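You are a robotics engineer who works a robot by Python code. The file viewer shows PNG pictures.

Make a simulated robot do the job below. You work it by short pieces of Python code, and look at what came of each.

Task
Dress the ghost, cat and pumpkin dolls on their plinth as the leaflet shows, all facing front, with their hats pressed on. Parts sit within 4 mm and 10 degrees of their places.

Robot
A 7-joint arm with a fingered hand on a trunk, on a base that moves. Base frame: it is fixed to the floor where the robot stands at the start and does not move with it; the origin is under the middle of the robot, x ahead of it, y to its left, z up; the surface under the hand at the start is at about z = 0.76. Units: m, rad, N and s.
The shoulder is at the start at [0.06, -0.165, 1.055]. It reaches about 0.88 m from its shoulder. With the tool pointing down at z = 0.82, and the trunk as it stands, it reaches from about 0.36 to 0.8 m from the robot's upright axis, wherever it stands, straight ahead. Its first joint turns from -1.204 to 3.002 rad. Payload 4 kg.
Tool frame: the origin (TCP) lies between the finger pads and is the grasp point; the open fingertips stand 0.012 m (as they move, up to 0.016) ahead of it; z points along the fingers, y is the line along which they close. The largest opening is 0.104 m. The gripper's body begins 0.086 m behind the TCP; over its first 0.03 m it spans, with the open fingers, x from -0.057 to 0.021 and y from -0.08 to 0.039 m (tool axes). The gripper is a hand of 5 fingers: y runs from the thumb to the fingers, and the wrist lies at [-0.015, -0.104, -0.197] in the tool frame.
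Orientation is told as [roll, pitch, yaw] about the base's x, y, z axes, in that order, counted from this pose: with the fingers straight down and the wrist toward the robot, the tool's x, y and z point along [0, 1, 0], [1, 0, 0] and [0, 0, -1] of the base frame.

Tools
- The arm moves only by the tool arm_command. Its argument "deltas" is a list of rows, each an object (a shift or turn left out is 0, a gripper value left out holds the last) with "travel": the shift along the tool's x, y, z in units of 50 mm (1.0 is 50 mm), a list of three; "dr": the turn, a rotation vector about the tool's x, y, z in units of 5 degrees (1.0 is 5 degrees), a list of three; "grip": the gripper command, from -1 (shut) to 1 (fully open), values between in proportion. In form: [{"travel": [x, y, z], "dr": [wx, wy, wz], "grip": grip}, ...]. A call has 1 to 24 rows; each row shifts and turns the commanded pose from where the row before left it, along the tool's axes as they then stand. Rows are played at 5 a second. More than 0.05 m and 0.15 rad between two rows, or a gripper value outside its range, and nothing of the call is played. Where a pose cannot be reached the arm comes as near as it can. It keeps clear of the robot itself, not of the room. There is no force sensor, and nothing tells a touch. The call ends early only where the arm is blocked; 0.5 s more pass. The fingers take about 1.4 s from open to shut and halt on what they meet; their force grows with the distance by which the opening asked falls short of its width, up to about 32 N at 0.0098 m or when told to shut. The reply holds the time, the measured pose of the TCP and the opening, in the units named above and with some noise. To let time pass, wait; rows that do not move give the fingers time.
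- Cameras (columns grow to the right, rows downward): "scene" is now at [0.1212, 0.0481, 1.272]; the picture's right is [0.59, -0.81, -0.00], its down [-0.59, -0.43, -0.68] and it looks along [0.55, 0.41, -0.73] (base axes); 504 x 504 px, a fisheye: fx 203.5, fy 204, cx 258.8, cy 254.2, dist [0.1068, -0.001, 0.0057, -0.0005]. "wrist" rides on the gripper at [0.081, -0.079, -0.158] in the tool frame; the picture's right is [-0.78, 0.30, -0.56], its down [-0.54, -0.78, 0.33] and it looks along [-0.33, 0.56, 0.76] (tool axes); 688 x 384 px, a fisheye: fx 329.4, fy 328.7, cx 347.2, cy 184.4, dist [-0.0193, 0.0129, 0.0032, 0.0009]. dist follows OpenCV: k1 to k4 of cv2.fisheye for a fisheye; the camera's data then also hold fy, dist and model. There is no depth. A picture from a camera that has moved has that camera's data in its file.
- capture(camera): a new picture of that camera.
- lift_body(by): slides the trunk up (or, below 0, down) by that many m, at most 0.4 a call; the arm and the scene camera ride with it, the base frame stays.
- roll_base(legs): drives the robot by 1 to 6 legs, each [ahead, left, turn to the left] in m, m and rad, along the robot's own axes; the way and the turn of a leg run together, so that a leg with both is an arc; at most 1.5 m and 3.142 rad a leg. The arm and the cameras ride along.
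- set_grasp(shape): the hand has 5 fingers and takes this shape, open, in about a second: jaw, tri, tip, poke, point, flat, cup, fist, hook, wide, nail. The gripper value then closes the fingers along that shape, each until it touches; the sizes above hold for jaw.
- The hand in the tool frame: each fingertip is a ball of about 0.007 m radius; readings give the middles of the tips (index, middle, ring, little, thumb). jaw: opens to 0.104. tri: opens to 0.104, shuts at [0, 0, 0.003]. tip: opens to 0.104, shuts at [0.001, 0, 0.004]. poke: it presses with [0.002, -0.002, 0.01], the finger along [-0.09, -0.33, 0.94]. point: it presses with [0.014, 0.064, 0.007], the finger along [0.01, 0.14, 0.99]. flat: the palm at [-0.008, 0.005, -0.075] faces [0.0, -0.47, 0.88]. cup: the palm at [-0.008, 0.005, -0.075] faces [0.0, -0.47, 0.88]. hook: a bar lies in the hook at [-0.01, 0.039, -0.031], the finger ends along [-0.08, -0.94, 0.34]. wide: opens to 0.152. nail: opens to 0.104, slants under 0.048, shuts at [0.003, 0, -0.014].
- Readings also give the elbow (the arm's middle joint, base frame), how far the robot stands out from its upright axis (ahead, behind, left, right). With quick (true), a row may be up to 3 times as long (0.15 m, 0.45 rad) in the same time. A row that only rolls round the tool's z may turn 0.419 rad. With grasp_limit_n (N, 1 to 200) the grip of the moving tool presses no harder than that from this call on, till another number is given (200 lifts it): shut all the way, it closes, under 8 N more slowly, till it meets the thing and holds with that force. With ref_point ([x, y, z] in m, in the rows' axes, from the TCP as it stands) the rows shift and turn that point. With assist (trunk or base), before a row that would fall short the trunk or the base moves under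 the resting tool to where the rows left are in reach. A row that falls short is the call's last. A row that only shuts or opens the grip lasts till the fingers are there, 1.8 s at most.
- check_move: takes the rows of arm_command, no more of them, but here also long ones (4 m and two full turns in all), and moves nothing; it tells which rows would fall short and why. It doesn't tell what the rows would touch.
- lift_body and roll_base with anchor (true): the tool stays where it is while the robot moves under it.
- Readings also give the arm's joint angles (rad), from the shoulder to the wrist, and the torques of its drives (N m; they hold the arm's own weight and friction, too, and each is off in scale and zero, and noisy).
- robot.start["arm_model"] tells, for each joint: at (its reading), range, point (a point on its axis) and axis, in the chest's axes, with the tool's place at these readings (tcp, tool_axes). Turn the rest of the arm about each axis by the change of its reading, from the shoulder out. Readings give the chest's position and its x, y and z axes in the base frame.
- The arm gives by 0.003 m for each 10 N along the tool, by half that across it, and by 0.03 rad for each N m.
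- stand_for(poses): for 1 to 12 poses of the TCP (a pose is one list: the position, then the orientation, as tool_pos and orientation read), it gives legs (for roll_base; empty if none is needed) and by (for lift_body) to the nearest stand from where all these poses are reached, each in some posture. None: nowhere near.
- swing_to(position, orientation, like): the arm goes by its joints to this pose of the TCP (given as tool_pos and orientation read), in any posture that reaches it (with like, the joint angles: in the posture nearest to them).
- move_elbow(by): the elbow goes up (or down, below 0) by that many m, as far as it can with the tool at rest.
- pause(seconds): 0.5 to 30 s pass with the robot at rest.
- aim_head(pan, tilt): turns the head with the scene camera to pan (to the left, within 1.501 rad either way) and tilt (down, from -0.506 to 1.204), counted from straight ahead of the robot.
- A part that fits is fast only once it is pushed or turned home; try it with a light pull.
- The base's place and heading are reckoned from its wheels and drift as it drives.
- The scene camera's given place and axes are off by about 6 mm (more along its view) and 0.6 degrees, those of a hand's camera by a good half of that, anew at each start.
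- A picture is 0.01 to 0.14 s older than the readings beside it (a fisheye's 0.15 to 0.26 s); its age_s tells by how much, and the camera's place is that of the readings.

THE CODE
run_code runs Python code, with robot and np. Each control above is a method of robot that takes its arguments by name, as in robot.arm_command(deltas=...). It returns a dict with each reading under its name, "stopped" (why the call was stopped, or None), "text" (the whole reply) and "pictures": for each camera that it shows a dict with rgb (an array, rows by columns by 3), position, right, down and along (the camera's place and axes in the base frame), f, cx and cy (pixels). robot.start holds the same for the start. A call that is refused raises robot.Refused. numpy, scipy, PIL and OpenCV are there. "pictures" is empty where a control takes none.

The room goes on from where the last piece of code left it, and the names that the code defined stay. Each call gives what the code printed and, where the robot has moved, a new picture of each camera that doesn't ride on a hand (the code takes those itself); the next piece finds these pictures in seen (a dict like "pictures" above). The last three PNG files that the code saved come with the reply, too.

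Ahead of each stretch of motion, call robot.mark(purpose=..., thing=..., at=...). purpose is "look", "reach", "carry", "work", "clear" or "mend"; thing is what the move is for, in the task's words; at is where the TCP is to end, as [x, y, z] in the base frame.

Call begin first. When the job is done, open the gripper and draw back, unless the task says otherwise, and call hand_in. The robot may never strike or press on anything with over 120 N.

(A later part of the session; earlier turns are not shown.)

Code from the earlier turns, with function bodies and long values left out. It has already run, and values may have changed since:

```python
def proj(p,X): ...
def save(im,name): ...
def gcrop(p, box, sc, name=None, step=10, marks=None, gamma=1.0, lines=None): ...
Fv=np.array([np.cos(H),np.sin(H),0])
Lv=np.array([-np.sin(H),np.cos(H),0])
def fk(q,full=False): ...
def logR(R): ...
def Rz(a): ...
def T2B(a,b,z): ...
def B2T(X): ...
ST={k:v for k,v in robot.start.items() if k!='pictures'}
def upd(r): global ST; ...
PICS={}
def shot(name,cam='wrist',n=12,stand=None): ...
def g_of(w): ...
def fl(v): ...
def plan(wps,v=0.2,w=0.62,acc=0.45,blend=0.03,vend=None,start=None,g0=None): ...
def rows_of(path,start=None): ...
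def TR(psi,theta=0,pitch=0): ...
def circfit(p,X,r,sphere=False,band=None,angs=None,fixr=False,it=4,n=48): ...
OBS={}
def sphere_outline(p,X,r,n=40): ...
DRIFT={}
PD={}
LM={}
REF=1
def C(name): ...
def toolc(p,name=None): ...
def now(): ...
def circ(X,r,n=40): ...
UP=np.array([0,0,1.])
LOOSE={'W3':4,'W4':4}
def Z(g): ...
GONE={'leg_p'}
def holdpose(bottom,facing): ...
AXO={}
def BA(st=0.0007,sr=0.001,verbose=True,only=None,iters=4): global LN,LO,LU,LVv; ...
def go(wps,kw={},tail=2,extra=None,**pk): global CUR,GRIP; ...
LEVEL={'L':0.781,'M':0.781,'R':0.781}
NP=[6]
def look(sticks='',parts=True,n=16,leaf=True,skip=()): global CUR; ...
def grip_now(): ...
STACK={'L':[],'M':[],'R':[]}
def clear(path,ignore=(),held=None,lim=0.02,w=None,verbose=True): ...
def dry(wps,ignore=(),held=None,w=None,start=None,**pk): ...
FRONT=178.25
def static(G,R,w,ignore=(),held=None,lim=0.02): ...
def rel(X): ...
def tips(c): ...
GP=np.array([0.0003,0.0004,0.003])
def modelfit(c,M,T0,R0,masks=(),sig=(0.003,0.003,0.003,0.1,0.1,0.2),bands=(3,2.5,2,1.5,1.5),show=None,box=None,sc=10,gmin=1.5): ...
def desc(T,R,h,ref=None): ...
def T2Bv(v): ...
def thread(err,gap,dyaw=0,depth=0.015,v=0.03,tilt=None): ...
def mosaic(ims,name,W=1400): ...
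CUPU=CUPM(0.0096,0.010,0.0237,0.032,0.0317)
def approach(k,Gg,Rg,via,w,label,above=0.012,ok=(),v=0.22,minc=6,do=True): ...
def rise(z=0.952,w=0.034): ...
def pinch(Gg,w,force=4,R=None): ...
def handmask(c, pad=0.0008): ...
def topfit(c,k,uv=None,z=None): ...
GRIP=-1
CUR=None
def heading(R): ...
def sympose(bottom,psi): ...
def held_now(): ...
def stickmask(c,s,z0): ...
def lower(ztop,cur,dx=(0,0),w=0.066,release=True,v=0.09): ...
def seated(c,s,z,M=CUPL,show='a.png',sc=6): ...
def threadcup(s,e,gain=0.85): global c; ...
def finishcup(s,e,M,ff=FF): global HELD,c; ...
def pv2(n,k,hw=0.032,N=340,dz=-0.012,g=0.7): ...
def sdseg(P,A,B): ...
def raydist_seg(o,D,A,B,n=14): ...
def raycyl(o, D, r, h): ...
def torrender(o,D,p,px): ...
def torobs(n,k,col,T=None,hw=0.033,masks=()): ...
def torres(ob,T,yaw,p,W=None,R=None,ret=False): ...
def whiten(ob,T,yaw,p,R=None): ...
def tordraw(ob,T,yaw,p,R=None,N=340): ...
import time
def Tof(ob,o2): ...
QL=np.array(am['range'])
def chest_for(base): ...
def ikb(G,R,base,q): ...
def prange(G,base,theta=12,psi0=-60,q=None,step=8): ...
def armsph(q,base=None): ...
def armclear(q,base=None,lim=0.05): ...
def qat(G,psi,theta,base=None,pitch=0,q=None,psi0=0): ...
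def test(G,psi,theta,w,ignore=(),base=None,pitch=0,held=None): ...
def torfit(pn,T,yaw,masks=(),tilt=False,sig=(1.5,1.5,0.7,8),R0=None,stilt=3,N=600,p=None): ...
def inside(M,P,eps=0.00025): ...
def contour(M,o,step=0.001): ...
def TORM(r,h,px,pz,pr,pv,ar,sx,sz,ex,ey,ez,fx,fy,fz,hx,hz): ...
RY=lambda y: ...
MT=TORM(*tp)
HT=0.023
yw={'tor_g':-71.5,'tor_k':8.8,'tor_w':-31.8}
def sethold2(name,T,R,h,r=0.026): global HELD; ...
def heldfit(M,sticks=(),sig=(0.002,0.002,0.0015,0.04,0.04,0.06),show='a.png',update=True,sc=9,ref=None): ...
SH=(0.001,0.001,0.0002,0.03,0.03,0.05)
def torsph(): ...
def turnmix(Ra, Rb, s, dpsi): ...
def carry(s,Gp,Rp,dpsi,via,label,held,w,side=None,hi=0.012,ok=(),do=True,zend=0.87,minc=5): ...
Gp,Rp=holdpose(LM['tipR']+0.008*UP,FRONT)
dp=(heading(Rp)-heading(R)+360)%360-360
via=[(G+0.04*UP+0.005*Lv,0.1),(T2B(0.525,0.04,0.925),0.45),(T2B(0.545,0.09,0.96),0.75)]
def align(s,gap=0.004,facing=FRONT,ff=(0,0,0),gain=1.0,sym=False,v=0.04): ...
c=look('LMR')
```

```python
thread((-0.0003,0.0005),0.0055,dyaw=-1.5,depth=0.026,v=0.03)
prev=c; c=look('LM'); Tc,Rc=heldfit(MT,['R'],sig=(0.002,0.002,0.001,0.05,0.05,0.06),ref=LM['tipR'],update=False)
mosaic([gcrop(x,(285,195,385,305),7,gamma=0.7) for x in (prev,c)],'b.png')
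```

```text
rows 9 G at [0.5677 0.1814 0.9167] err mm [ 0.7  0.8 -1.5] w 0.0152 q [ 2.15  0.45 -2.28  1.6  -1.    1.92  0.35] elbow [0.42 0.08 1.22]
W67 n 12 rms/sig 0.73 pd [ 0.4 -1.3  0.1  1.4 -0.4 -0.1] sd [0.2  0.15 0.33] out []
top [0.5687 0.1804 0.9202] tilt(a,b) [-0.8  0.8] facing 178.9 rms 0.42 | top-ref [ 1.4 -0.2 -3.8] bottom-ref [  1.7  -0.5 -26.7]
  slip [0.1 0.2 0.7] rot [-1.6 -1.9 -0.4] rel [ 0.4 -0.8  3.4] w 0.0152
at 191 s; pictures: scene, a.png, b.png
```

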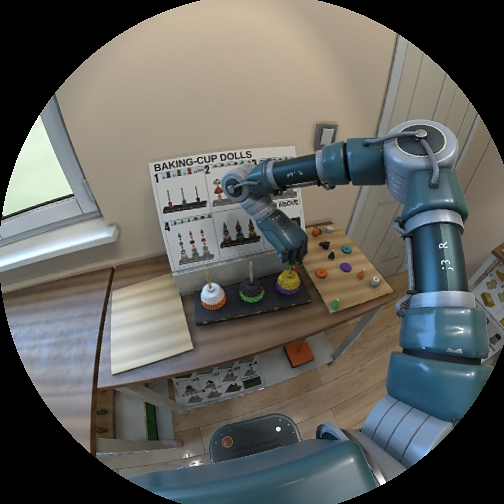

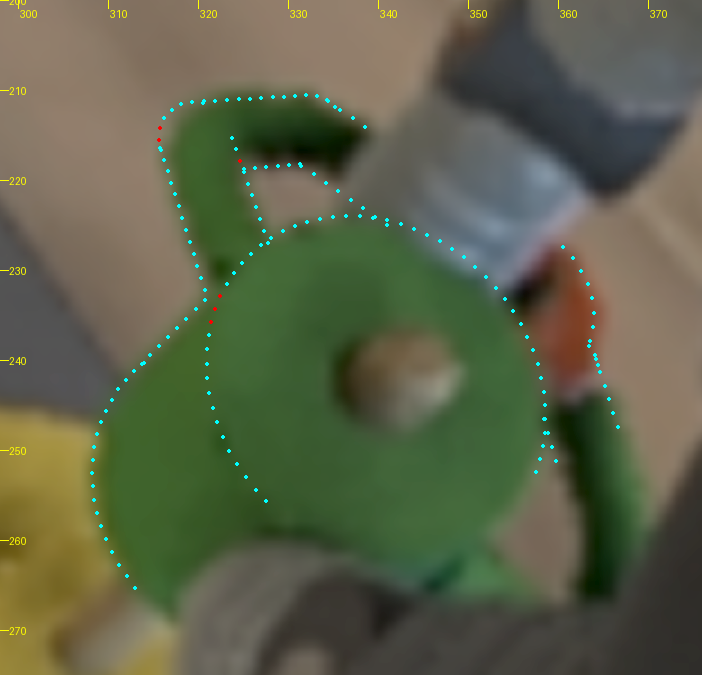

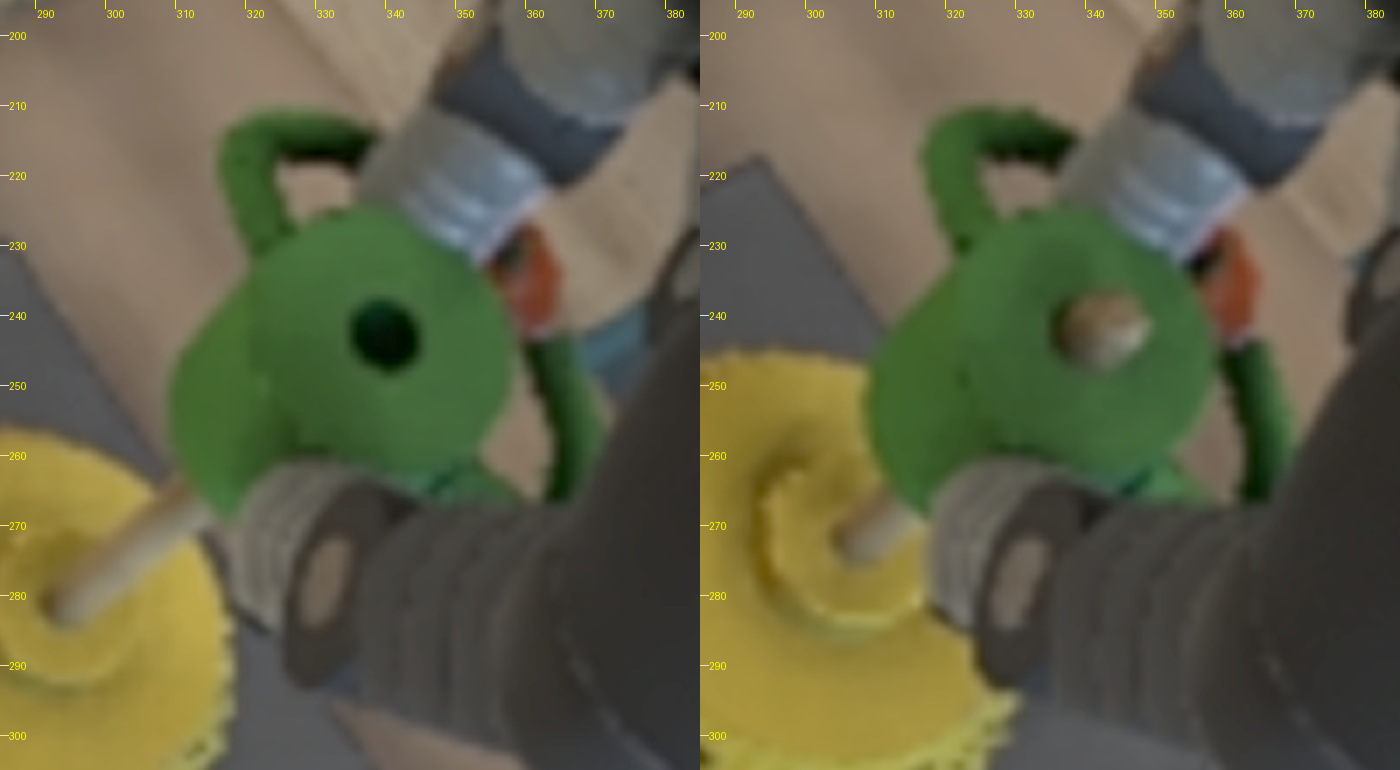

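```python
lower(0.8752,0.9197,(-0.0008,0.0002),w=0.036); HELD=None
c=look('LM')
def seat2(s,M,z,facing,h,show='a.png',sz=0.001,sc=9):
    T0=np.r_[LM['tip'+s][:2],z]; Tc,Rc=modelfit(c,M,T0,RY(facing),handmask(c,0.0012)+[stickmask(c,s,z)],sig=(0.001,0.001,sz,0.02,0.02,0.12),show=show,sc=sc); desc(Tc,Rc,h,T0); return Tc,Rc
seat2('R',MT,0.875,FRONT,HT); save(c['rgb'],'b.png')
```

```text
clearance mm,row,sphere: {'stickR': (6, 3.0, 27)}
6 rows; every row is in reach
rows 9 G at [0.5661 0.1791 0.8732] err mm [-1.  -1.3  1. ] w 0.0357 q [ 2.08  0.44 -2.31  1.61 -1.03  1.84  0.38] elbow [0.43 0.09 1.19]
W68 n 11 rms/sig 0.90 pd [ 0.6  0.9 -0.3  2.4 -0.5 -0.2] sd [0.17 0.12 0.3 ] out []
top [0.5685 0.1804 0.8772] tilt(a,b) [0.6 1.1] facing 179.3 rms 0.50 | top-ref [ 1.2 -0.2  2.2] bottom-ref [  1.   -0.6 -20.8]
at 194 s; pictures: scene, a.png, b.png
```

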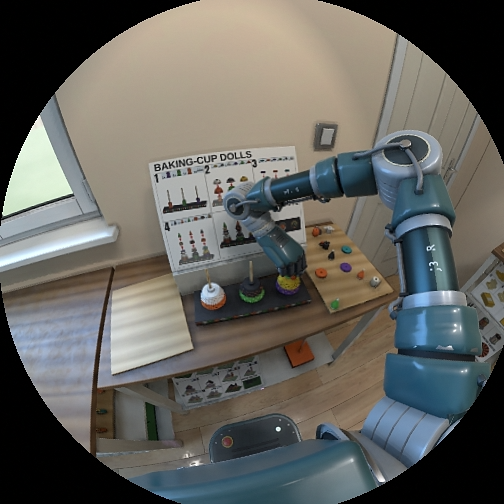

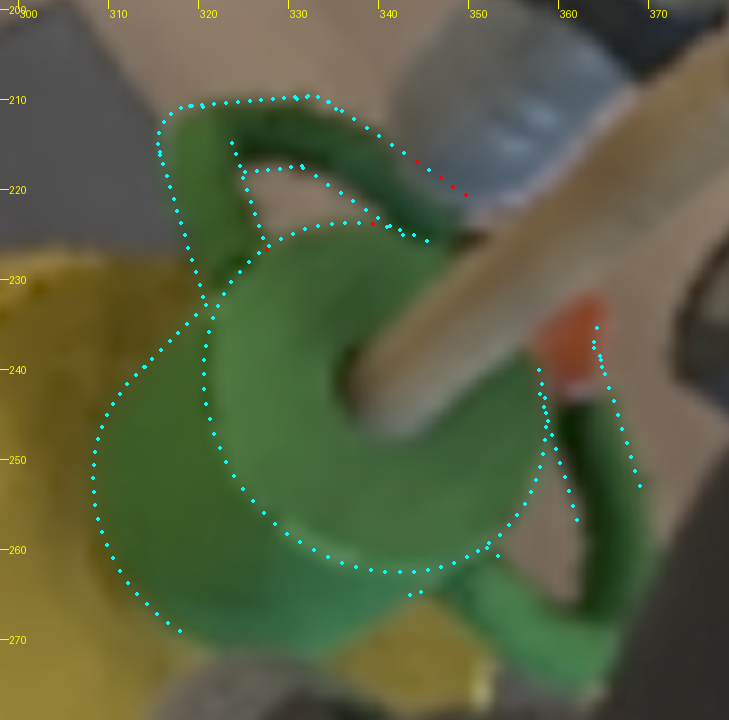

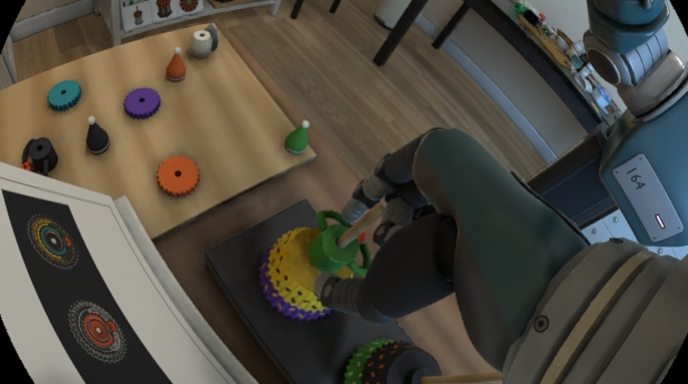

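```python
LEVEL['R']=0.875; CUPST=[(0.036,0.812),(0.033,0.828),(0.028,0.8415),(0.01,0.8515)]; STACK['R']=CUPST+[(0.0125,0.875),(0.028,0.868)]
for s in 'ML':
    for psi in (-206,-212):
        for th in (9,12):
            print(s,end=' '); test(np.r_[LM['tip'+s][:2],0.872],psi,th,0.026,['table','plinth','doll'],pitch=-4)
for k,psi in [('tor_k',-17),('tor_w',-58),('tor_w',-10),('tor_w',-5)]:
    for th in (12,):
        print(k,end=' '); test(LM[k]-0.003*UP,psi,th,0.036,[k],pitch=-3.5)
shot('S10','scene',8); cs=C('S10'); t,R=toolc(PICS[CUR],CUR); W_=t+R@np.array([-0.015,-0.104,-0.197]); q=np.array(ST['joint angles'])
gcrop(cs,(200,140,340,290),7,name='a.png',lines=[(sphere_outline(cs,W_,0.062),(255,255,0))]+[(sphere_outline(cs,x[:3],x[3]),(0,255,255)) for x in armsph(q)[[20,27]]]);
```

```text
M psi -206 th 9 e 0.000 [ 1.71  0.5  -1.78  1.31 -0.78  1.82  1.33] el [0.46 0.07 1.09] {'stickM': (4, 0.0, 27), 'leaflet': (7, 0.0, 59)} {'leaflet': (15, 20)}
M psi -206 th 12 e 0.000 [ 1.71  0.47 -1.8   1.28 -0.78  1.85  1.36] el [0.46 0.08 1.09] {'leaflet': (2, 0.0, 59), 'stickM': (6, 0.0, 27)} {'leaflet': (9, 20)}
M psi -212 th 9 e 0.000 [ 1.69  0.54 -1.75  1.33 -0.77  1.78  1.42] el [0.45 0.06 1.09] {'stickM': (4, 0.0, 27), 'leaflet': (9, 0.0, 59)} {'leaflet': (17, 20)}
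M psi -212 th 12 e 0.000 [ 1.7   0.51 -1.77  1.3  -0.77  1.81  1.44] el [0.46 0.07 1.09] {'leaflet': (3, 0.0, 59), 'stickM': (6, 0.0, 27)} {'leaflet': (11, 20)}
L psi -206 th 9 e 0.000 [ 1.68  0.25 -1.74  1.17 -0.75  1.76  1.44] el [0.48 0.15 1.09] {'leaflet': (-1, 0.0, 59), 'stickL': (4, 0.0, 27)} {'leaflet': (7, 20)}
L psi -206 th 12 e 0.000 [ 1.68  0.21 -1.76  1.13 -0.74  1.8   1.46] el [0.49 0.16 1.09] {'leaflet': (-7, 0.0, 59), 'stickL': (6, 0.0, 27)} {'leaflet': (1, 20)}
L psi -212 th 9 e 0.000 [ 1.67  0.29 -1.72  1.2  -0.74  1.71  1.53] el [0.48 0.14 1.08] {'leaflet': (1, 0.0, 59), 'stickL': (4, 0.0, 27)} {'leaflet': (9, 20)}
L psi -212 th 12 e 0.000 [ 1.67  0.25 -1.73  1.16 -0.74  1.75  1.55] el [0.48 0.15 1.08] {'leaflet': (-5, 0.0, 59), 'stickL': (6, 0.0, 27)} {'leaflet': (3, 20)}
tor_k psi -17 th 12 e 0.000 [ 1.3   1.22 -1.45  1.41 -1.87  0.72 -2.48] el [ 0.28 -0.09  1.02] {'hat_k': (3, 0.0, 15), 'table': (13, 0.0, 10), 'head_o': (27, 0.0, 2)} {}
tor_w psi -58 th 12 e 0.000 [ 1.48  0.86 -1.67  0.91 -2.15  0.95 -1.75] el [ 0.38 -0.03  1.03] {'table': (13, 0.0, 10), 'head_o': (16, 0.0, 12)} {}
tor_w psi -10 th 12 e 0.037 [ 1.3   0.98 -1.32  0.87 -1.68  0.74 -2.94] el [ 0.35 -0.05  1.  ] {'table': (13, 0.0, 10)} {}
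tor_w psi -5 th 12 e 0.055 [ 1.31  1.01 -1.36  0.92 -1.67  0.72 -2.94] el [ 0.34 -0.06  1.01] {'table': (13, 0.0, 10)} {}
at 194 s; pictures: a.png
```

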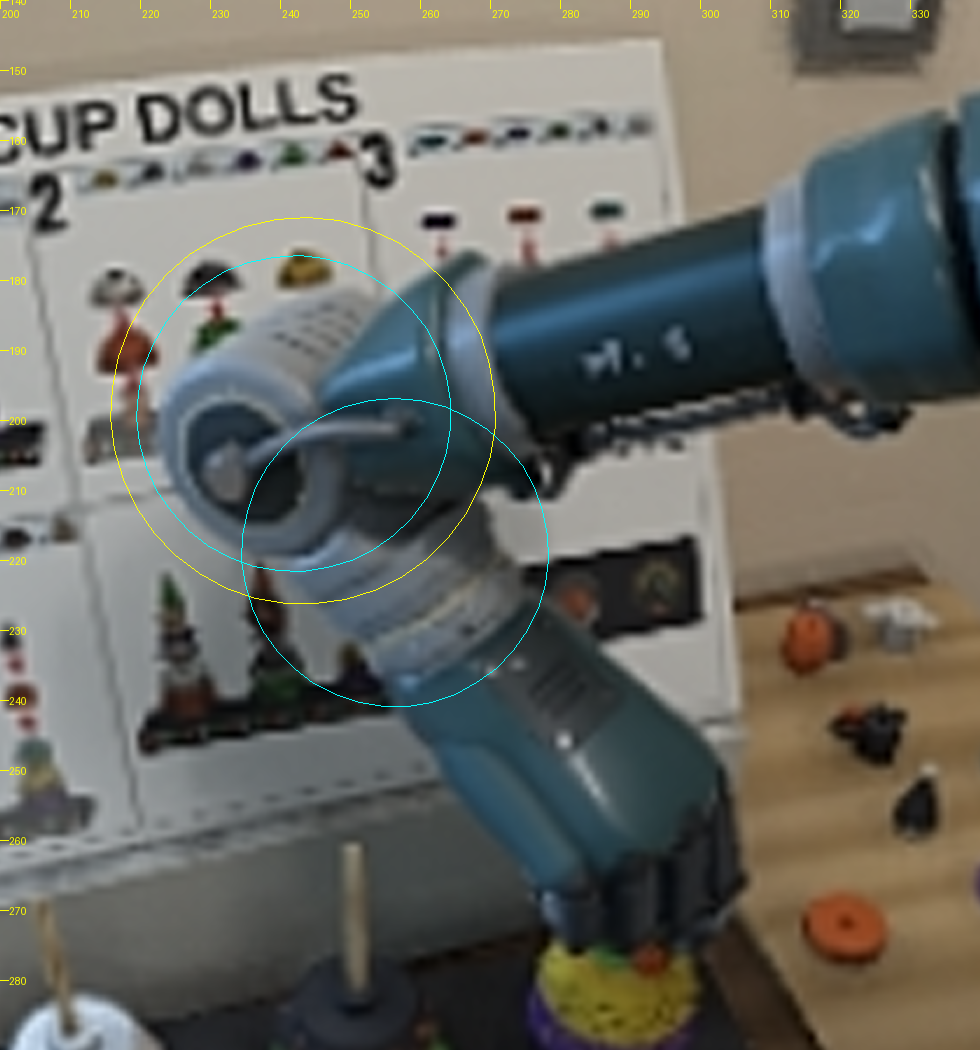

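```python
def chk(seq,verbose=True):
    st=toolc(PICS[CUR],CUR) if CUR else now()
    rows=rows_of([(np.array(g)-R@GP,R,0) for g,R in seq],start=st); r=robot.check_move(deltas=rows)
    if verbose: print(r['text'].split('\nfingertips')[0][:600])
    return r
G,R=grip_now(); up=(np.r_[G[:2],0.95],R)
def seqto(k,psi,th=14,pitch=-3.5,z=None,mid=None):
    Gg=LM[k]-0.003*UP; S=[up]; h0=-150
    if psi<h0:
        S+=[(T2B(0.57,0.12,0.96),TR(-190,13)),(T2B(0.57,0.06,0.96),TR(-230,13)),(T2B(0.58,0.0,0.95),TR(-270,13)),(T2B(0.62,-0.04,0.93),TR(-300,13))]
    else:
        S+=[(T2B(0.57,0.12,0.96),TR(-120,13)),(T2B(0.57,0.06,0.96),TR(-90,13)),(T2B(0.60,0.0,0.95),TR(-60,13)),(T2B(0.66,-0.04,0.93),TR(-40,13))]
    return S+[(Gg+0.07*UP,TR(psi,th,pitch)),(Gg,TR(psi,th,pitch))]
for k,psi in [('tor_k',-318),('tor_k',-325),('tor_w',-359),('tor_w',-352),('tor_w',1),('tor_w',-6)]:
    print(k,psi,end=': '); r=chk(seqto(k,psi))
print(r.keys(), r['text'])
```

```text
tor_k -318: every row is in reach
tor_k -325: every row is in reach
tor_w -359: would fall short: row 7 (row 7: the arm is stretched; short by 0.046 m and 0.0 rad; the last pose is in reach with the trunk moved by -0.1 m; with assist the robot looks for a place from which the rows are in reach)
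tor_w -352: would fall short: row 6, 7 (row 6: the arm is stretched; short by 0.041 m and 0.192 rad; no clear posture reaches the last pose from here; it does with the base 0.1 m ahead and 0.0 to the left; it does with the tool turned by [-0.209, -0.471, -0.105] rad about the base axes; with assist the robot looks for a place from which the rows are in reach)
tor_w 1: would fall short: row 6, 7 (row 6: joint 7 at its end (1 is at the shoulder); short by 0.053 m and 0.209 rad; the last pose is in reach with the trunk moved by -0.1 m; with assist the robot looks for a place from which the rows are in reach)
tor_w -6: would fall short: row 6, 7 (row 6: joint 7 at its end (1 is at the shoulder); short by 0.038 m and 0.122 rad; another posture of the arm reaches the last pose; with assist the robot looks for a place from which the rows are in reach)
dict_keys(['stopped', 'text', 'would fall short', 'fingertips at the last pose, as now bent (base frame)', 'pictures']) would fall short: row 6, 7 (row 6: joint 7 at its end (1 is at the shoulder); short by 0.038 m and 0.122 rad; another posture of the arm reaches the last pose; with assist the robot looks for a place from which the rows are in reach)
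fingertips at the last pose, as now bent (base frame): [[0.832, 0.087, 0.79], [0.802, 0.063, 0.837], [0.802, 0.044, 0.84], [0.801, 0.031, 0.843], [0.781, 0.081, 0.788]]
at 194 s; pictures: scene
```

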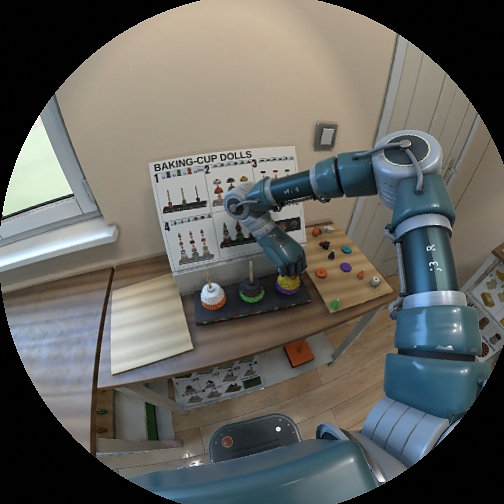

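```python
def swivel(G,R,base,seeds=None,n=40):
    """self-motion curve without wrist limits; returns best joint margin and q (branch A or B)"""
    cp,ca=chest_for(base); p=ca.T@(G-R@GP-cp); Rr=ca.T@R; best=(-9,None)
    def solve(q,it=25):
        for i in range(it):
            pp,RR,ps,axs=fk(q,True); e=np.r_[p-pp,0.25*logR(Rr@RR.T)]; J=np.vstack([np.cross(axs,pp-ps).T,0.25*axs.T])
            if np.linalg.norm(e)<3e-4: return q,J
            dq=J.T@np.linalg.solve(J@J.T+1e-5*np.eye(6),e); q=q+dq*min(1,0.5/np.abs(dq).max())
        return None,None
    def marg(q):
        q=q.copy(); q[[4,6]]=(q[[4,6]]+np.pi)%(2*np.pi)-np.pi; return np.minimum(q-QL[:,0],QL[:,1]-q).min(),q
    for q0_ in seeds or [np.array([1.5,0.9,-1.6,1.2,-1.6,1.2,x]) for x in (-2,1)]:
        q,J=solve(q0_,50)
        if q is None or q[5]<0 or q[3]<0: continue
        for s in (1,-1):
            qq,JJ=q,J; d=None
            for i in range(14):
                m,qw=marg(qq); el=fk(qq,True)[2][3]@ca.T+cp
                if m>best[0] and el[2]>0.88: best=(m,qw)
                nv=np.linalg.svd(JJ)[2][-1]; nv=nv*np.sign(nv@d) if d is not None else s*nv*np.sign(nv[2]); d=nv
                qq,JJ=solve(qq+0.16*nv,8)
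                if qq is None: break
        break
    return best
HD=lambda s:np.r_[LM['tip'+s][:2],0.95]
TG={'tk':(LM['tor_k'],42,14,-3.5),'tw':(LM['tor_w'],1,14,-3.5),'hk':(LM['head_k']-0.012*UP,0,20,0),'ho':(LM['head_o']-0.012*UP,20,10,0),'hw':(LM['head_w']-0.012*UP,-75,10,0),'hat_g':(LM['hat_g'],-40,0,0),
    'L147':(HD('L'),-149,13,-4),'M147':(HD('M'),-149,13,-4),'M182':(HD('M'),-182,20,0),'R92':(HD('R'),-92,10,0),'L92':(HD('L'),-92,10,0)}
t0=time.time()
for base in [(0.097,0.389,0,0),(0.097,0.389,0,-0.1),(0.097,0.389,0,-0.05),(0.12,0.32,0,0),(0.12,0.32,15,0),(0.12,0.26,0,0),(0.12,0.26,15,0),(0.12,0.26,30,0),(0.12,0.2,15,0)]:
    out={}
    for k_,(G_,ps,th,pi) in TG.items():
        m,q=swivel(G_,TR(ps,th,pi),base); out[k_]='%.2f/%.1f'%(m,q[6]) if q is not None else '--'
    print(base,' '.join('%s %s |'%kv for kv in out.items()),round(time.time()-t0))
print(B2T(np.array(ST['chest position'])))
```

```text
(0.097, 0.389, 0, 0) tk 0.34/2.0 | tw -- | hk 0.25/2.8 | ho -- | hw 0.48/-1.3 | hat_g 0.06/-1.5 | L147 0.09/0.3 | M147 0.11/0.3 | M182 0.11/0.9 | R92 0.26/-0.4 | L92 0.33/-0.2 | 1
(0.097, 0.389, 0, -0.1) tk 0.44/2.1 | tw -- | hk 0.14/2.9 | ho -- | hw 0.46/-1.5 | hat_g 0.06/-1.6 | L147 -0.09/0.2 | M147 -0.02/0.1 | M182 -0.05/0.7 | R92 0.20/-0.6 | L92 0.27/-0.5 | 3
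(0.097, 0.389, 0, -0.05) tk 0.43/2.1 | tw -- | hk 0.20/2.8 | ho -- | hw 0.46/-1.4 | hat_g 0.04/-1.6 | L147 0.02/0.2 | M147 0.07/0.2 | M182 0.05/0.8 | R92 0.25/-0.5 | L92 0.33/-0.3 | 4
(0.12, 0.32, 0, 0) tk 0.81/2.2 | tw 0.27/2.7 | hk 0.08/-2.9 | ho 0.47/2.5 | hw 0.27/-1.1 | hat_g -0.08/-1.2 | L147 0.05/0.4 | M147 0.17/0.4 | M182 0.15/1.0 | R92 0.32/-0.2 | L92 0.23/-0.2 | 6
(0.12, 0.32, 15, 0) tk 0.83/2.2 | tw 0.21/2.8 | hk 0.11/-2.9 | ho 0.41/2.6 | hw 0.21/-1.2 | hat_g -0.19/-1.3 | L147 0.12/0.6 | M147 0.16/0.6 | M182 0.18/1.2 | R92 0.17/-0.1 | L92 0.31/-0.1 | 7
(0.12, 0.26, 0, 0) tk 0.68/2.3 | tw 0.11/2.9 | hk 0.31/-2.7 | ho 0.31/2.7 | hw 0.17/-0.9 | hat_g -0.09/-0.8 | L147 -0.10/0.5 | M147 0.12/0.4 | M182 0.14/0.9 | R92 0.34/-0.2 | L92 0.12/-0.1 | 8
(0.12, 0.26, 15, 0) tk 0.67/2.3 | tw -0.05/-3.0 | hk 0.36/-2.6 | ho 0.22/2.8 | hw 0.09/-1.0 | hat_g -0.22/-0.9 | L147 0.06/0.6 | M147 0.15/0.6 | M182 0.20/1.1 | R92 0.22/-0.0 | L92 0.30/-0.1 | 9
(0.12, 0.26, 30, 0) tk 0.76/2.2 | tw 0.43/2.6 | hk 0.32/-2.7 | ho 0.46/2.5 | hw 0.06/-1.1 | hat_g -0.31/-1.1 | L147 0.12/0.7 | M147 0.12/0.8 | M182 0.20/1.3 | R92 0.09/0.0 | L92 0.25/0.1 | 11
(0.12, 0.2, 15, 0) tk 0.51/2.5 | tw 0.22/-2.8 | hk 0.63/-2.4 | ho 0.03/3.0 | hw -0.00/-0.8 | hat_g -0.18/-0.6 | L147 -0.06/0.5 | M147 0.13/0.6 | M182 0.18/1.1 | R92 0.26/-0.0 | L92 0.18/-0.1 | 12
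[0.098  0.3868 1.0543]
at 194 s; pictures: none, as the robot has not moved
```

```python
BASE0=(0.098,0.387,0.0)
print(ST['robot x, y, heading'],np.degrees(ST['robot x, y, heading'][2])-13.3)
def emu(seq,base):
    h0=np.degrees(ST['robot x, y, heading'][2])-13.3; Rm=Rz(np.radians(h0-base[2])); p0=T2B(BASE0[0],BASE0[1],0); p1=T2B(base[0],base[1],0)
    return [(p0+Rm@(np.array(g)-p1),Rm@R) for g,R in seq]
def loop(Gg,psi,th,pitch,s,pp,zp=0.872):
    mids=[(T2B(0.58,0.10,0.96),-195),(T2B(0.58,0.03,0.96),-240),(T2B(0.60,-0.03,0.95),-285),(T2B(0.65,-0.05,0.93),max(psi,-325))]
    if psi>-200: mids=[(T2B(0.58,0.10,0.96),-120),(T2B(0.58,0.03,0.96),-90),(T2B(0.60,-0.03,0.95),-60),(T2B(0.65,-0.05,0.93),-30)]
    A=[(g,TR(p,th,pitch)) for g,p in mids]+[(Gg+0.07*UP,TR(psi,th,pitch))]
    return A+[(Gg,TR(psi,th,pitch))]+A[::-1]+[(T2B(0.57,0.15,0.96),TR((mids[0][1]+pp)/2,th,pitch)),(HD(s)+0.01*UP,TR(pp,th,pitch)),(np.r_[HD(s)[:2],zp],TR(pp,th,pitch))]
for base in [(0.125,0.32,0),(0.125,0.32,8),(0.125,0.30,15)]:
    print(base)
    for nm,S in [('tk',loop(LM['tor_k'],-318,14,-3.5,'M',-149)),('tw',loop(LM['tor_w'],-357,14,-3.5,'L',-149)),('ho',loop(LM['head_o']-0.012*UP,-340,10,0,'R',-92,0.9)),('hk-',loop(LM['head_k']-0.012*UP,-360,20,0,'M',-182,0.9)),('hk+',loop(LM['head_k']-0.012*UP,0,20,0,'M',-182,0.9))]:
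        try: r=chk([up]+emu(S,base),False); print('   ',nm,r['text'].split('\nfingertips')[0][:150])
        except robot.Refused as ex: print('   ',nm,ex)
```

```text
[0.0048, 0.4004, 0.222] -0.5803369480957254
(0.125, 0.32, 0)
    tk every row is in reach
    tw every row is in reach
    ho every row is in reach
    hk- would fall short: row 6, 8 (row 6: joint 3, 7 at its end (1 is at the shoulder); short by 0.008 m and 0.035 rad; another posture of the arm reaches th
    hk+ every row is in reach
(0.125, 0.32, 8)
    tk every row is in reach
    tw every row is in reach
    ho every row is in reach
    hk- would fall short: row 6, 7, 8 (row 6: joint 3, 7 at its end (1 is at the shoulder); short by 0.037 m and 0.14 rad; another posture of the arm reaches 
    hk+ every row is in reach
(0.125, 0.3, 15)
    tk every row is in reach
    tw every row is in reach
    ho every row is in reach
    hk- would fall short: row 6, 7, 8, 9 (row 6: joint 3, 7 at its end (1 is at the shoulder); short by 0.096 m and 0.314 rad; another posture of the arm reac
    hk+ would fall short: row 3, 4, 5, 11, 14, 15 (row 3: joint 3, 6 at its end (1 is at the shoulder); short by 0.006 m and 0.035 rad; another posture of the
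at 194 s; pictures: scene
```

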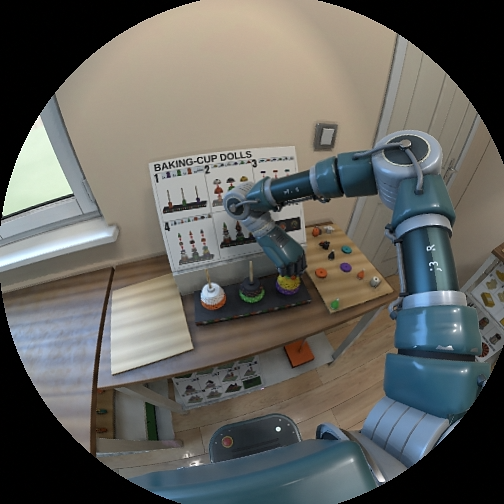

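```python
base=(0.125,0.322,1.5)
for k_,z_,pss in [('hat_g',0.785,(-40,-90,-130)),('hat_o',0.785,(-40,-90)),('col_o',0.775,(-30,-90)),('head_w',0.785,(-75,))]:
    for ps in pss:
        Gg=np.r_[LM[k_][:2],z_]; S=[(T2B(0.56,0.10,0.95),TR((ps-150)/2,8)),(Gg+0.08*UP,TR(ps,8)),(Gg,TR(ps,8))]
        r=chk([up]+emu(S,base),False); print(k_,ps,r['text'].split('\nfingertips')[0][:150])
print(DRIFT,REF,LOOSE)
```

```text
hat_g -40 would fall short: row 3, 4 (row 3: joint 4 at its end (1 is at the shoulder); short by 0.054 m and 0.419 rad; the last pose is in reach with the trunk
hat_g -90 every row is in reach
hat_g -130 every row is in reach
hat_o -40 every row is in reach
hat_o -90 every row is in reach
col_o -30 every row is in reach
col_o -90 every row is in reach
head_w -75 every row is in reach
{0: array([-0.0004,  0.0003, -0.0033])} 1 {'W3': 4, 'W4': 4}
at 194 s; pictures: scene
```

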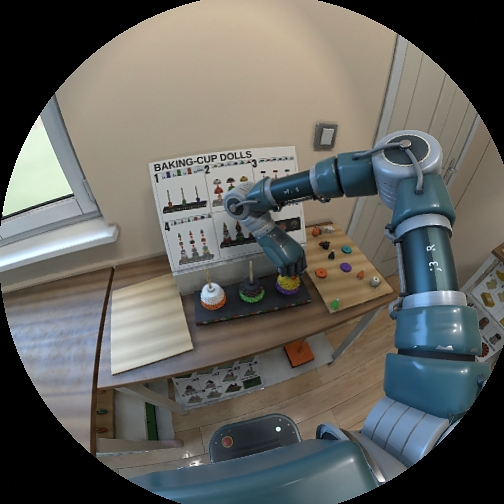

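```python
r0=rise(0.952,0.036); robot.mark(purpose='clear',thing='green torso',at=fl(r0[0]))
dry([r0],v=0.16); go([r0],v=0.16,tail=0)
robot.mark(purpose='reach',thing='black torso',at=fl(LM['tor_k']))
r=upd(robot.roll_base(legs=[[0.028,-0.065,0.01]])); print(r['text'][:900]); STAND=2; CUR=None
LOOSE['W%d'%(NP[0]+1)]=3
c=look('LMR'); save(c['rgb'],'b.png'); print(B2T(np.array(ST['chest position'])))
```

```text
clearance mm,row,sphere: {'dollR5': (-5, 0.0, 10), 'dollR4': (5, 0.0, 0), 'stickR': (6, 0.7, 27), 'dollR3': (17, 0.0, 10)}
5 rows; every row is in reach
rows 5 G at [0.566  0.181  0.9521] err mm [-1.   0.7  0.1] w 0.0354 q [ 2.21  0.46 -2.26  1.59 -0.97  1.99  0.34] elbow [0.41 0.08 1.23]
clock: 196.8
tool_pos: [0.548, 0.2547, 0.9543]
orientation: [0.211, -0.062, -2.358]
width: 0.0354
shape: tip
fingertips: [[-0.0011, 0.025, 0.0041], [-0.0093, -0.0034, -0.0472], [-0.0245, -0.0069, -0.055], [-0.0373, -0.0078, -0.0617], [-0.0003, -0.0266, 0.0033]]
joint angles: [2.206, 0.461, -2.257, 1.585, -0.974, 1.986, 0.337]
joint torques: [12.93, -2.73, 5.62, -3.18, 0.25, 0.81, 0.16]
elbow: [0.4207, 0.1224, 1.2288]
trunk travel left (down, up): [-0.549, 0.361]
robot x, y, heading: [0.0421, 0.3437, 0.227]
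stands out: [0.605, 0.24, 0.24, 0.385]
chest position: [0.0475, 0.3429, 1.0547]
chest axes: [[0.9745, 0.2242, -0.003], [-0.2242, 0.9745, 0.0025], [0.0035, -0.0018, 1.0]]
head pan, tilt: [-0.251, 0.752]
W69 n 14 rms/sig 0.48 pd [-2.4  2.9  2.2  1.5 -4.1  2.1] sd [0.24 0.19 0.41] out []
[0.1251 0.3228 1.0547]
at 197 s; pictures: scene, b.png
```

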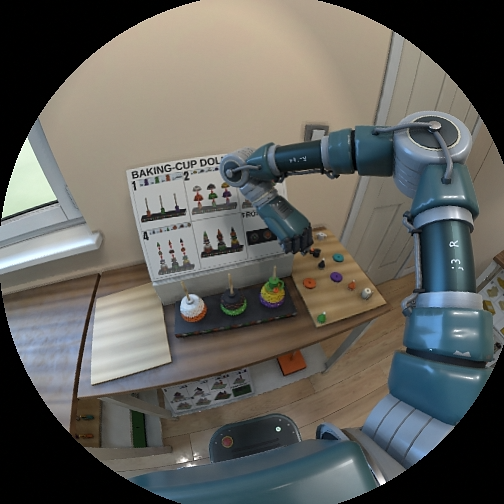

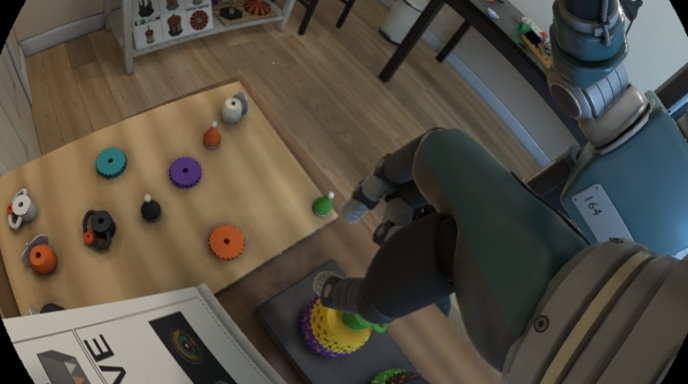

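```python
LOOSE.pop(CUR); PD[CUR]=np.zeros(6); old={k_:LM[k_].copy() for k_ in LM}; t0=time.time()
BA(only=['W62','W65','W66','W67','W68','W69'],iters=3); print(time.time()-t0)
for k_ in ['tipL','tipM','tipR','tor_k','tor_w','col_o','col_p','col_t','head_k','head_o','head_w','hat_g','hat_k','hat_o']: print(k_,B2T(LM[k_]),(B2T(LM[k_]-old[k_])*1e3).round(1))
BASE0=tuple(B2T(np.array(ST['chest position']))[:2])+(0,)
c=C(CUR)
ims=[pv2(n,k_,0.03,280) for k_,ns in [('head_w',['W0','W69','W65','W68','W5']),('head_o',['W0','W69','W5','W62','W61']),('head_k',['W0','W5','W3','W13','W11'])] for n in ns]; mosaic(ims,'a.png')
```

```text
cost 494.8 dof 3312 wrist [-0.9 -0.  -2.3  1.2  5.7 -2.4] +- [0.2 0.3 0.6 0.3 0.3 0.4]
scene [-3.8 -0.2 -2.1 -4.4  8.8 -7.5] drift {0: array([-0.4,  0.3, -2.7]), 2: array([-2. ,  3.1,  2.4])}
W62 7 rms/sig 0.29 [ 1.1  0.6  0.6  0.3 -0.8  0.4] []
W65 16 rms/sig 0.43 [-0.7 -0.5  0.  -0.2  0.5  1.1] []
W66 12 rms/sig 0.32 [-0.6 -1.3  0.3 -0.   0.3 -0.9] []
W67 12 rms/sig 0.51 [ 0.2 -0.8  0.3  0.6  0.1 -0.3] []
W68 11 rms/sig 0.52 [ 0.4  1.4 -0.1  1.7 -0.  -0.5] []
W69 14 rms/sig 0.56 [-0.   0.   1.4 -0.6 -1.2  0. ] []
2.2852931022644043
tipL [0.5738 0.401  0.9241] [-0.1  0.6  0.2]
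tipM [0.5705 0.2909 0.9242] [-0.1  0.4  0.2]
tipR [0.5672 0.1808 0.9241] [-0.1  0.2  0.2]
tor_k [ 0.721  -0.0398  0.7918] [-0.3  0.3  0.3]
tor_w [ 0.808  -0.1047  0.7918] [-0.5  0.4  0.2]
col_o [0.604  0.0419 0.7768] [-0.2  0.1  0.4]
col_p [ 0.6034 -0.0593  0.7769] [-0.2  0.2  0.5]
col_t [ 0.6844 -0.1155  0.777 ] [-0.5  0.4  0.5]
head_k [0.8154 0.0258 0.7976] [-0.3  0.3  0.1]
head_o [ 0.8021 -0.0355  0.7976] [-0.4  0.3  0.2]
head_w [ 0.5076 -0.1148  0.7975] [0.  0.1 0.1]
hat_g [0.4751 0.0621 0.8056] [-0.2  0.1  0. ]
hat_k [ 0.6631 -0.0318  0.8059] [-0.2  0.3  0.2]
hat_o [ 0.5509 -0.0874  0.806 ] [-0.2  0.2  0.3]
at 197 s; pictures: a.png
```

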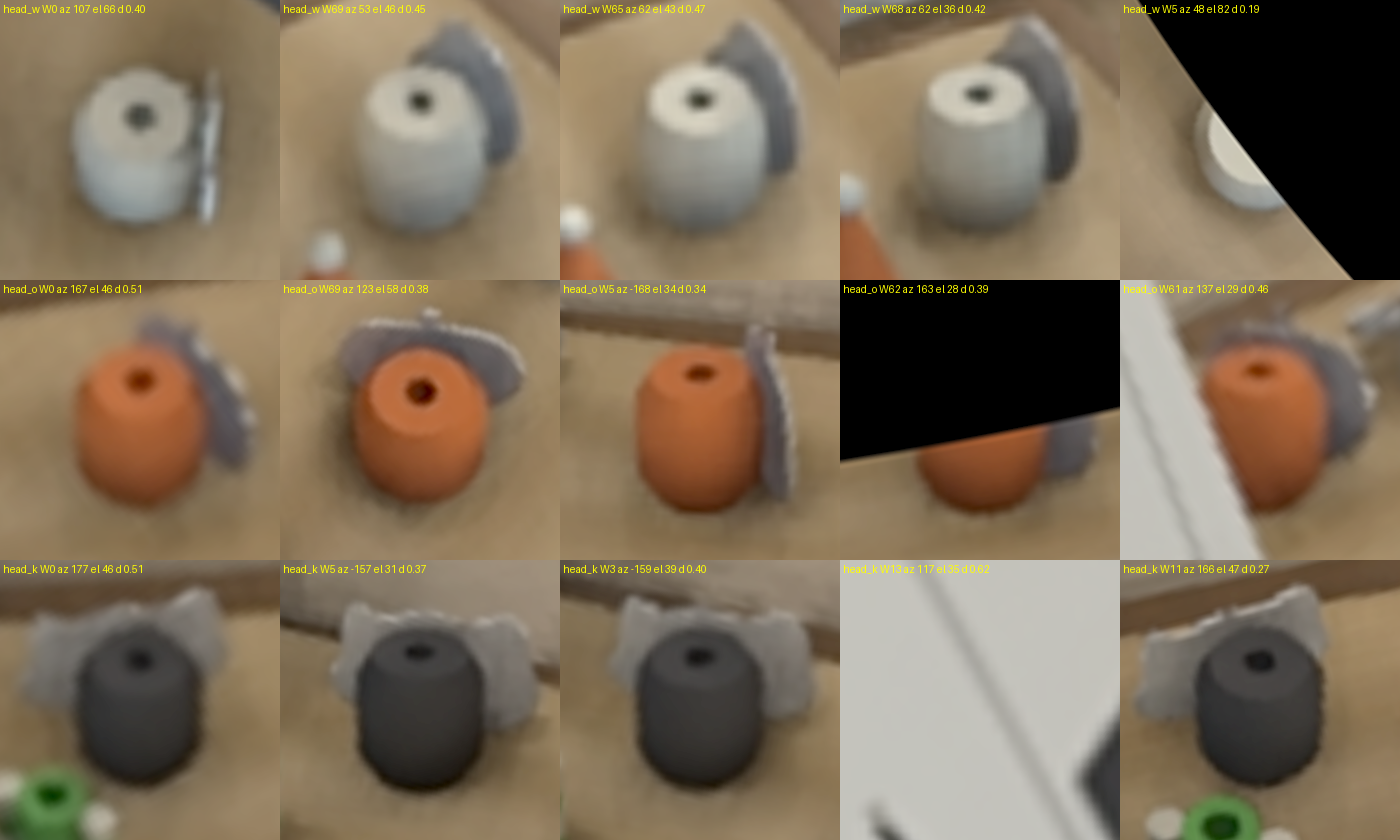

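```python
k='tor_k'; Gg=LM[k]-0.003*UP; psi=yw[k]+33-360; Rg=TR(psi,15,-3.5); G,R=grip_now(); print(B2T(G),heading(R))
via=[(T2B(0.60,0.07,0.955),TR(-190,14,-3.5),g_of(0.036)),(T2B(0.62,0.02,0.945),TR(-235,14,-3.5),None),(T2B(0.66,-0.02,0.915),TR(-280,14,-3.5),None),(T2B(0.705,-0.037,0.875),TR(-310,15,-3.5),None)]
approach(k,Gg,Rg,via,0.036,'black torso',above=0.016,ok=['table'],do=False)
def armpath(wps,**pk):
    st=toolc(PICS[CUR],CUR) if CUR else now(); path=plan([(np.array(g)-R@GP,R,gr) for g,R,gr in wps],start=st,**pk); q=np.array(ST['joint angles']); best={}; zmin=9
    for p,R,g in path:
        q,e=ikb(p+R@GP,R,None,q)
        for k_,v in armclear(q,lim=0.06).items():
            if k_ not in best or v<best[k_]: best[k_]=v
    print('arm',best,'q end',q.round(2),round(e,3))
armpath(via+[(Gg+0.05*UP,Rg,None),(Gg,Rg,None)])
```

```text
[0.5934 0.1237 0.953 ] -148.2842884445642
clearance mm,row,sphere: {'tor_k': (3, 29.0, 10)}
29 rows; every row is in reach
arm {'leaflet': (35, 20)} q end [ 1.3   1.05 -1.38  1.   -0.95  1.17  2.26] 0.0
at 197 s; pictures: scene
```

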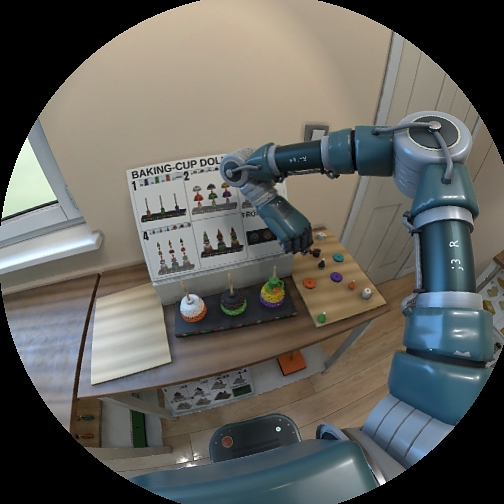

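```python
def go(wps,kw={},tail=2,extra=None,**pk):
    global GRIP,CUR
    st=toolc(PICS[CUR],CUR) if CUR else now()
    path=plan([(np.array(g)-R@GP,R,gr) for g,R,gr in wps],start=st,**pk)
    rows=rows_of(path,start=st); nm=len(rows); rows+=[Z(g) for g in (extra or [])]; rows+=[Z(rows[-1]['grip'])]*tail
    if len(rows)<=24: parts=[rows]
    elif nm<=24: parts=[rows[:24],rows[24:]]
    else:
        cut=min(24,nm-4); parts=[rows[:cut]]+[rows[i:i+24] for i in range(cut,len(rows),24)]
    for P_ in parts:
        c=robot.check_move(deltas=P_)
        if 'every row is in reach' not in c['text']: print('CHECK:',c['text']); raise RuntimeError('check')
        CUR=None
        r=upd(robot.arm_command(deltas=P_,**kw)); GRIP=P_[-1]['grip']
        if r.get('stopped'): print(r['text']); raise RuntimeError('stopped')
    p,R=now(); print('rows',[len(x) for x in parts],'G at',B2T(p+R@GP),'err mm',np.round(B2T(p+R@GP-wps[-1][0])*1000,1),'w',ST['width'],'q',np.round(ST['joint angles'],2),'elbow',B2T(np.array(ST['elbow'])).round(2))
    return r
def move(wp,purpose,thing,at,ok=(),minc=5,held=None,wd=None,do=True,tail=3,**pk):
    pk={**dict(blend=0.025,vend=0.25,v=0.22,w=0.72,acc=0.6),**pk}
    o=dry(wp,held=held,w=wd,**{k:v for k,v in pk.items() if k!='w'}) if False else None
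    st=toolc(PICS[CUR],CUR) if CUR else now(); path=plan([(np.array(g)-R@GP,R,gr) for g,R,gr in wp],start=st,**pk)
    o=clear([(st[0],st[1],path[0][2])]+path,(),held,w=wd); armpath(wp,**pk)
    print(len(path),'rows;',robot.check_move(deltas=rows_of(path,start=st)[:24])['text'].split('\nfingertips')[0][:300])
    if not do: return
    assert all(x[0]>=minc for kk,x in o.items() if not any(kk.startswith(i) for i in list(ok)+['table'])), 'too close'
    robot.mark(purpose=purpose,thing=thing,at=fl(at)); go(wp,tail=tail,**pk)
wp=[(T2B(0.605,0.07,0.953),TR(-190,14,-3.5),g_of(0.036)),(T2B(0.635,0.02,0.935),TR(-232,14,-3.5),None),(T2B(0.68,-0.02,0.90),TR(-272,14,-3.5),None),(T2B(0.715,-0.038,0.855),TR(-303,15,-3.5),None),(Gg+0.035*UP,TR(psi+2,15,-3.5),None),(Gg+0.016*UP,Rg,None)]
move(wp,'reach','black torso',Gg,ok=[k])
c=look('LMR'); T=topfit(c,k); T1,R1=modelfit(c,MT,T,RY(yw[k]),handmask(c,0.0015),sig=(0.001,0.001,0.0002,1e-4,1e-4,0.05),show='a.png'); desc(T1,R1,HT,LM[k]); print(rel(T1)); save(c['rgb'],'b.png')
```

```text
clearance mm,row,sphere: {'tor_k': (3, 24.0, 10), 'leaflet': (14, 7.7, 59)}
arm {'leaflet': (29, 20)} q end [ 1.33  1.06 -1.38  1.01 -0.96  1.19  2.28] 0.0
24 rows; every row is in reach
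rows [24, 3] G at [ 0.718  -0.0397  0.8042] err mm [-3.   0.  -0.6] w 0.0354 q [ 1.74  1.02 -2.13  1.03 -0.49  1.03  2.1 ] elbow [ 0.37 -0.12  1.08]
W70 n 5 rms/sig 0.84 pd [ 1.7 -1.9 -0.  -0.9 -0.4 -1.2] sd [0.25 0.24 0.29] out []
top [ 0.7207 -0.0397  0.792 ] tilt(a,b) [-0. -0.] facing 9.6 rms 0.49 | top-ref [-0.3  0.1  0.2] bottom-ref [ -0.3   0.1 -22.8]
[  1.    2.7 -12.2]
at 203 s; pictures: scene, a.png, b.png
```

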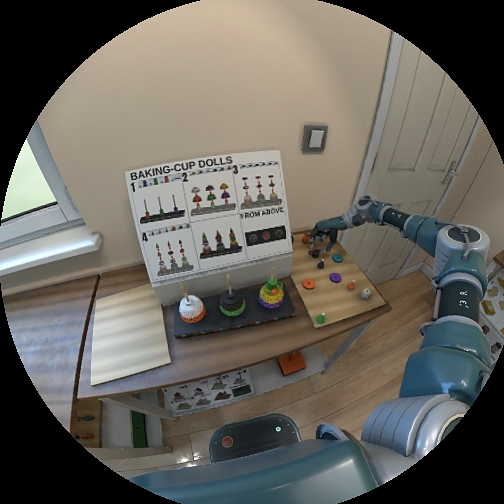

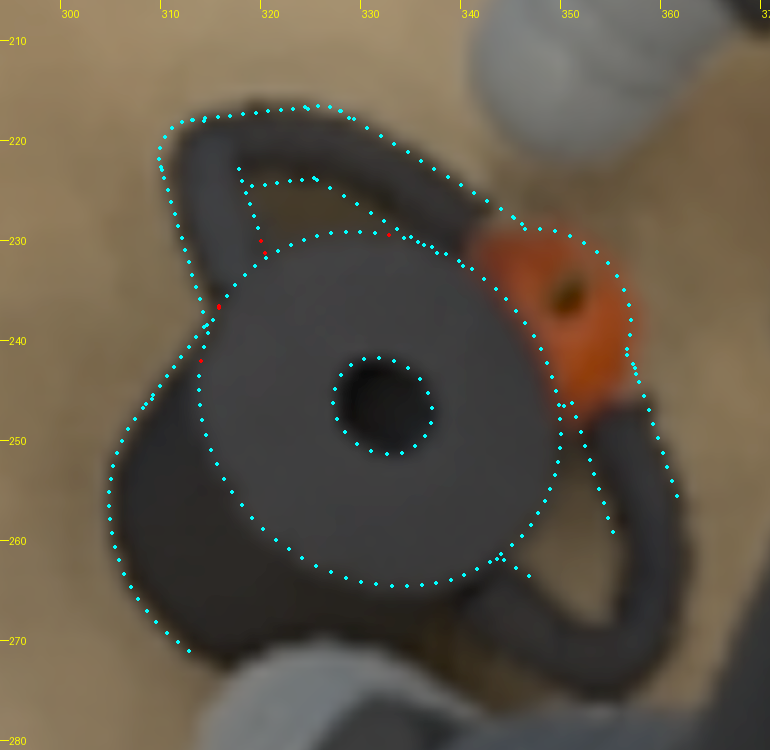

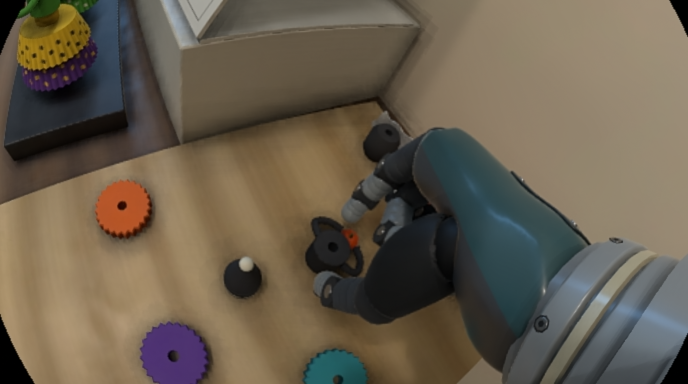

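```python
def taketor(k,T1,R1):
    global c
    G,R=grip_now(); o=static(T1-0.0032*UP,R,0.036,[k,'table']); print(o); assert all(v[0]>4 for v in o.values())
    pinch(T1-0.0032*UP,0.035); GONE.add(k)
    c=look(); T2=circfit(c,T1,0.0033)[0]; print('moved',np.round(B2T(T2-T1)*1e3,1),'rel',rel(T2),ST['width'],ST['fingertips'][0],ST['fingertips'][4])
    Tc,Rc=modelfit(c,MT,T2,R1,handmask(c,0.0012),sig=(0.002,0.002,0.0004,0.03,0.03,0.08),show='a.png'); desc(Tc,Rc,HT,T1); print(rel(Tc)); sethold2(k,Tc,Rc,HT)
taketor(k,T1,R1)
```

```text
{'head_o': (19, 0.0, 32)}
rows [5] G at [ 0.7198 -0.0382  0.7893] err mm [-0.8  1.5  0.5] w 0.0188 q [ 1.7   1.02 -2.12  1.02 -0.48  1.01  2.08] elbow [ 0.37 -0.12  1.07]
W71 n 4 rms/sig 1.17 pd [ 0.7 -1.6 -0.6 -0.9  0.1 -1. ] sd [0.23 0.23 0.33] out []
moved [1.4 0.6 0. ] rel [-0.5  2.1  3.4] 0.0188 [0.0003, 0.0187, 0.0038] [0.0003, -0.0186, 0.0033]
top [ 0.7214 -0.0393  0.7927] tilt(a,b) [4.4 1. ] facing 9.1 rms 0.41 | top-ref [0.7 0.4 0.7] bottom-ref [ -1.    0.  -22.3]
[-0.2  1.5  4. ]
at 206 s; pictures: scene, a.png
```

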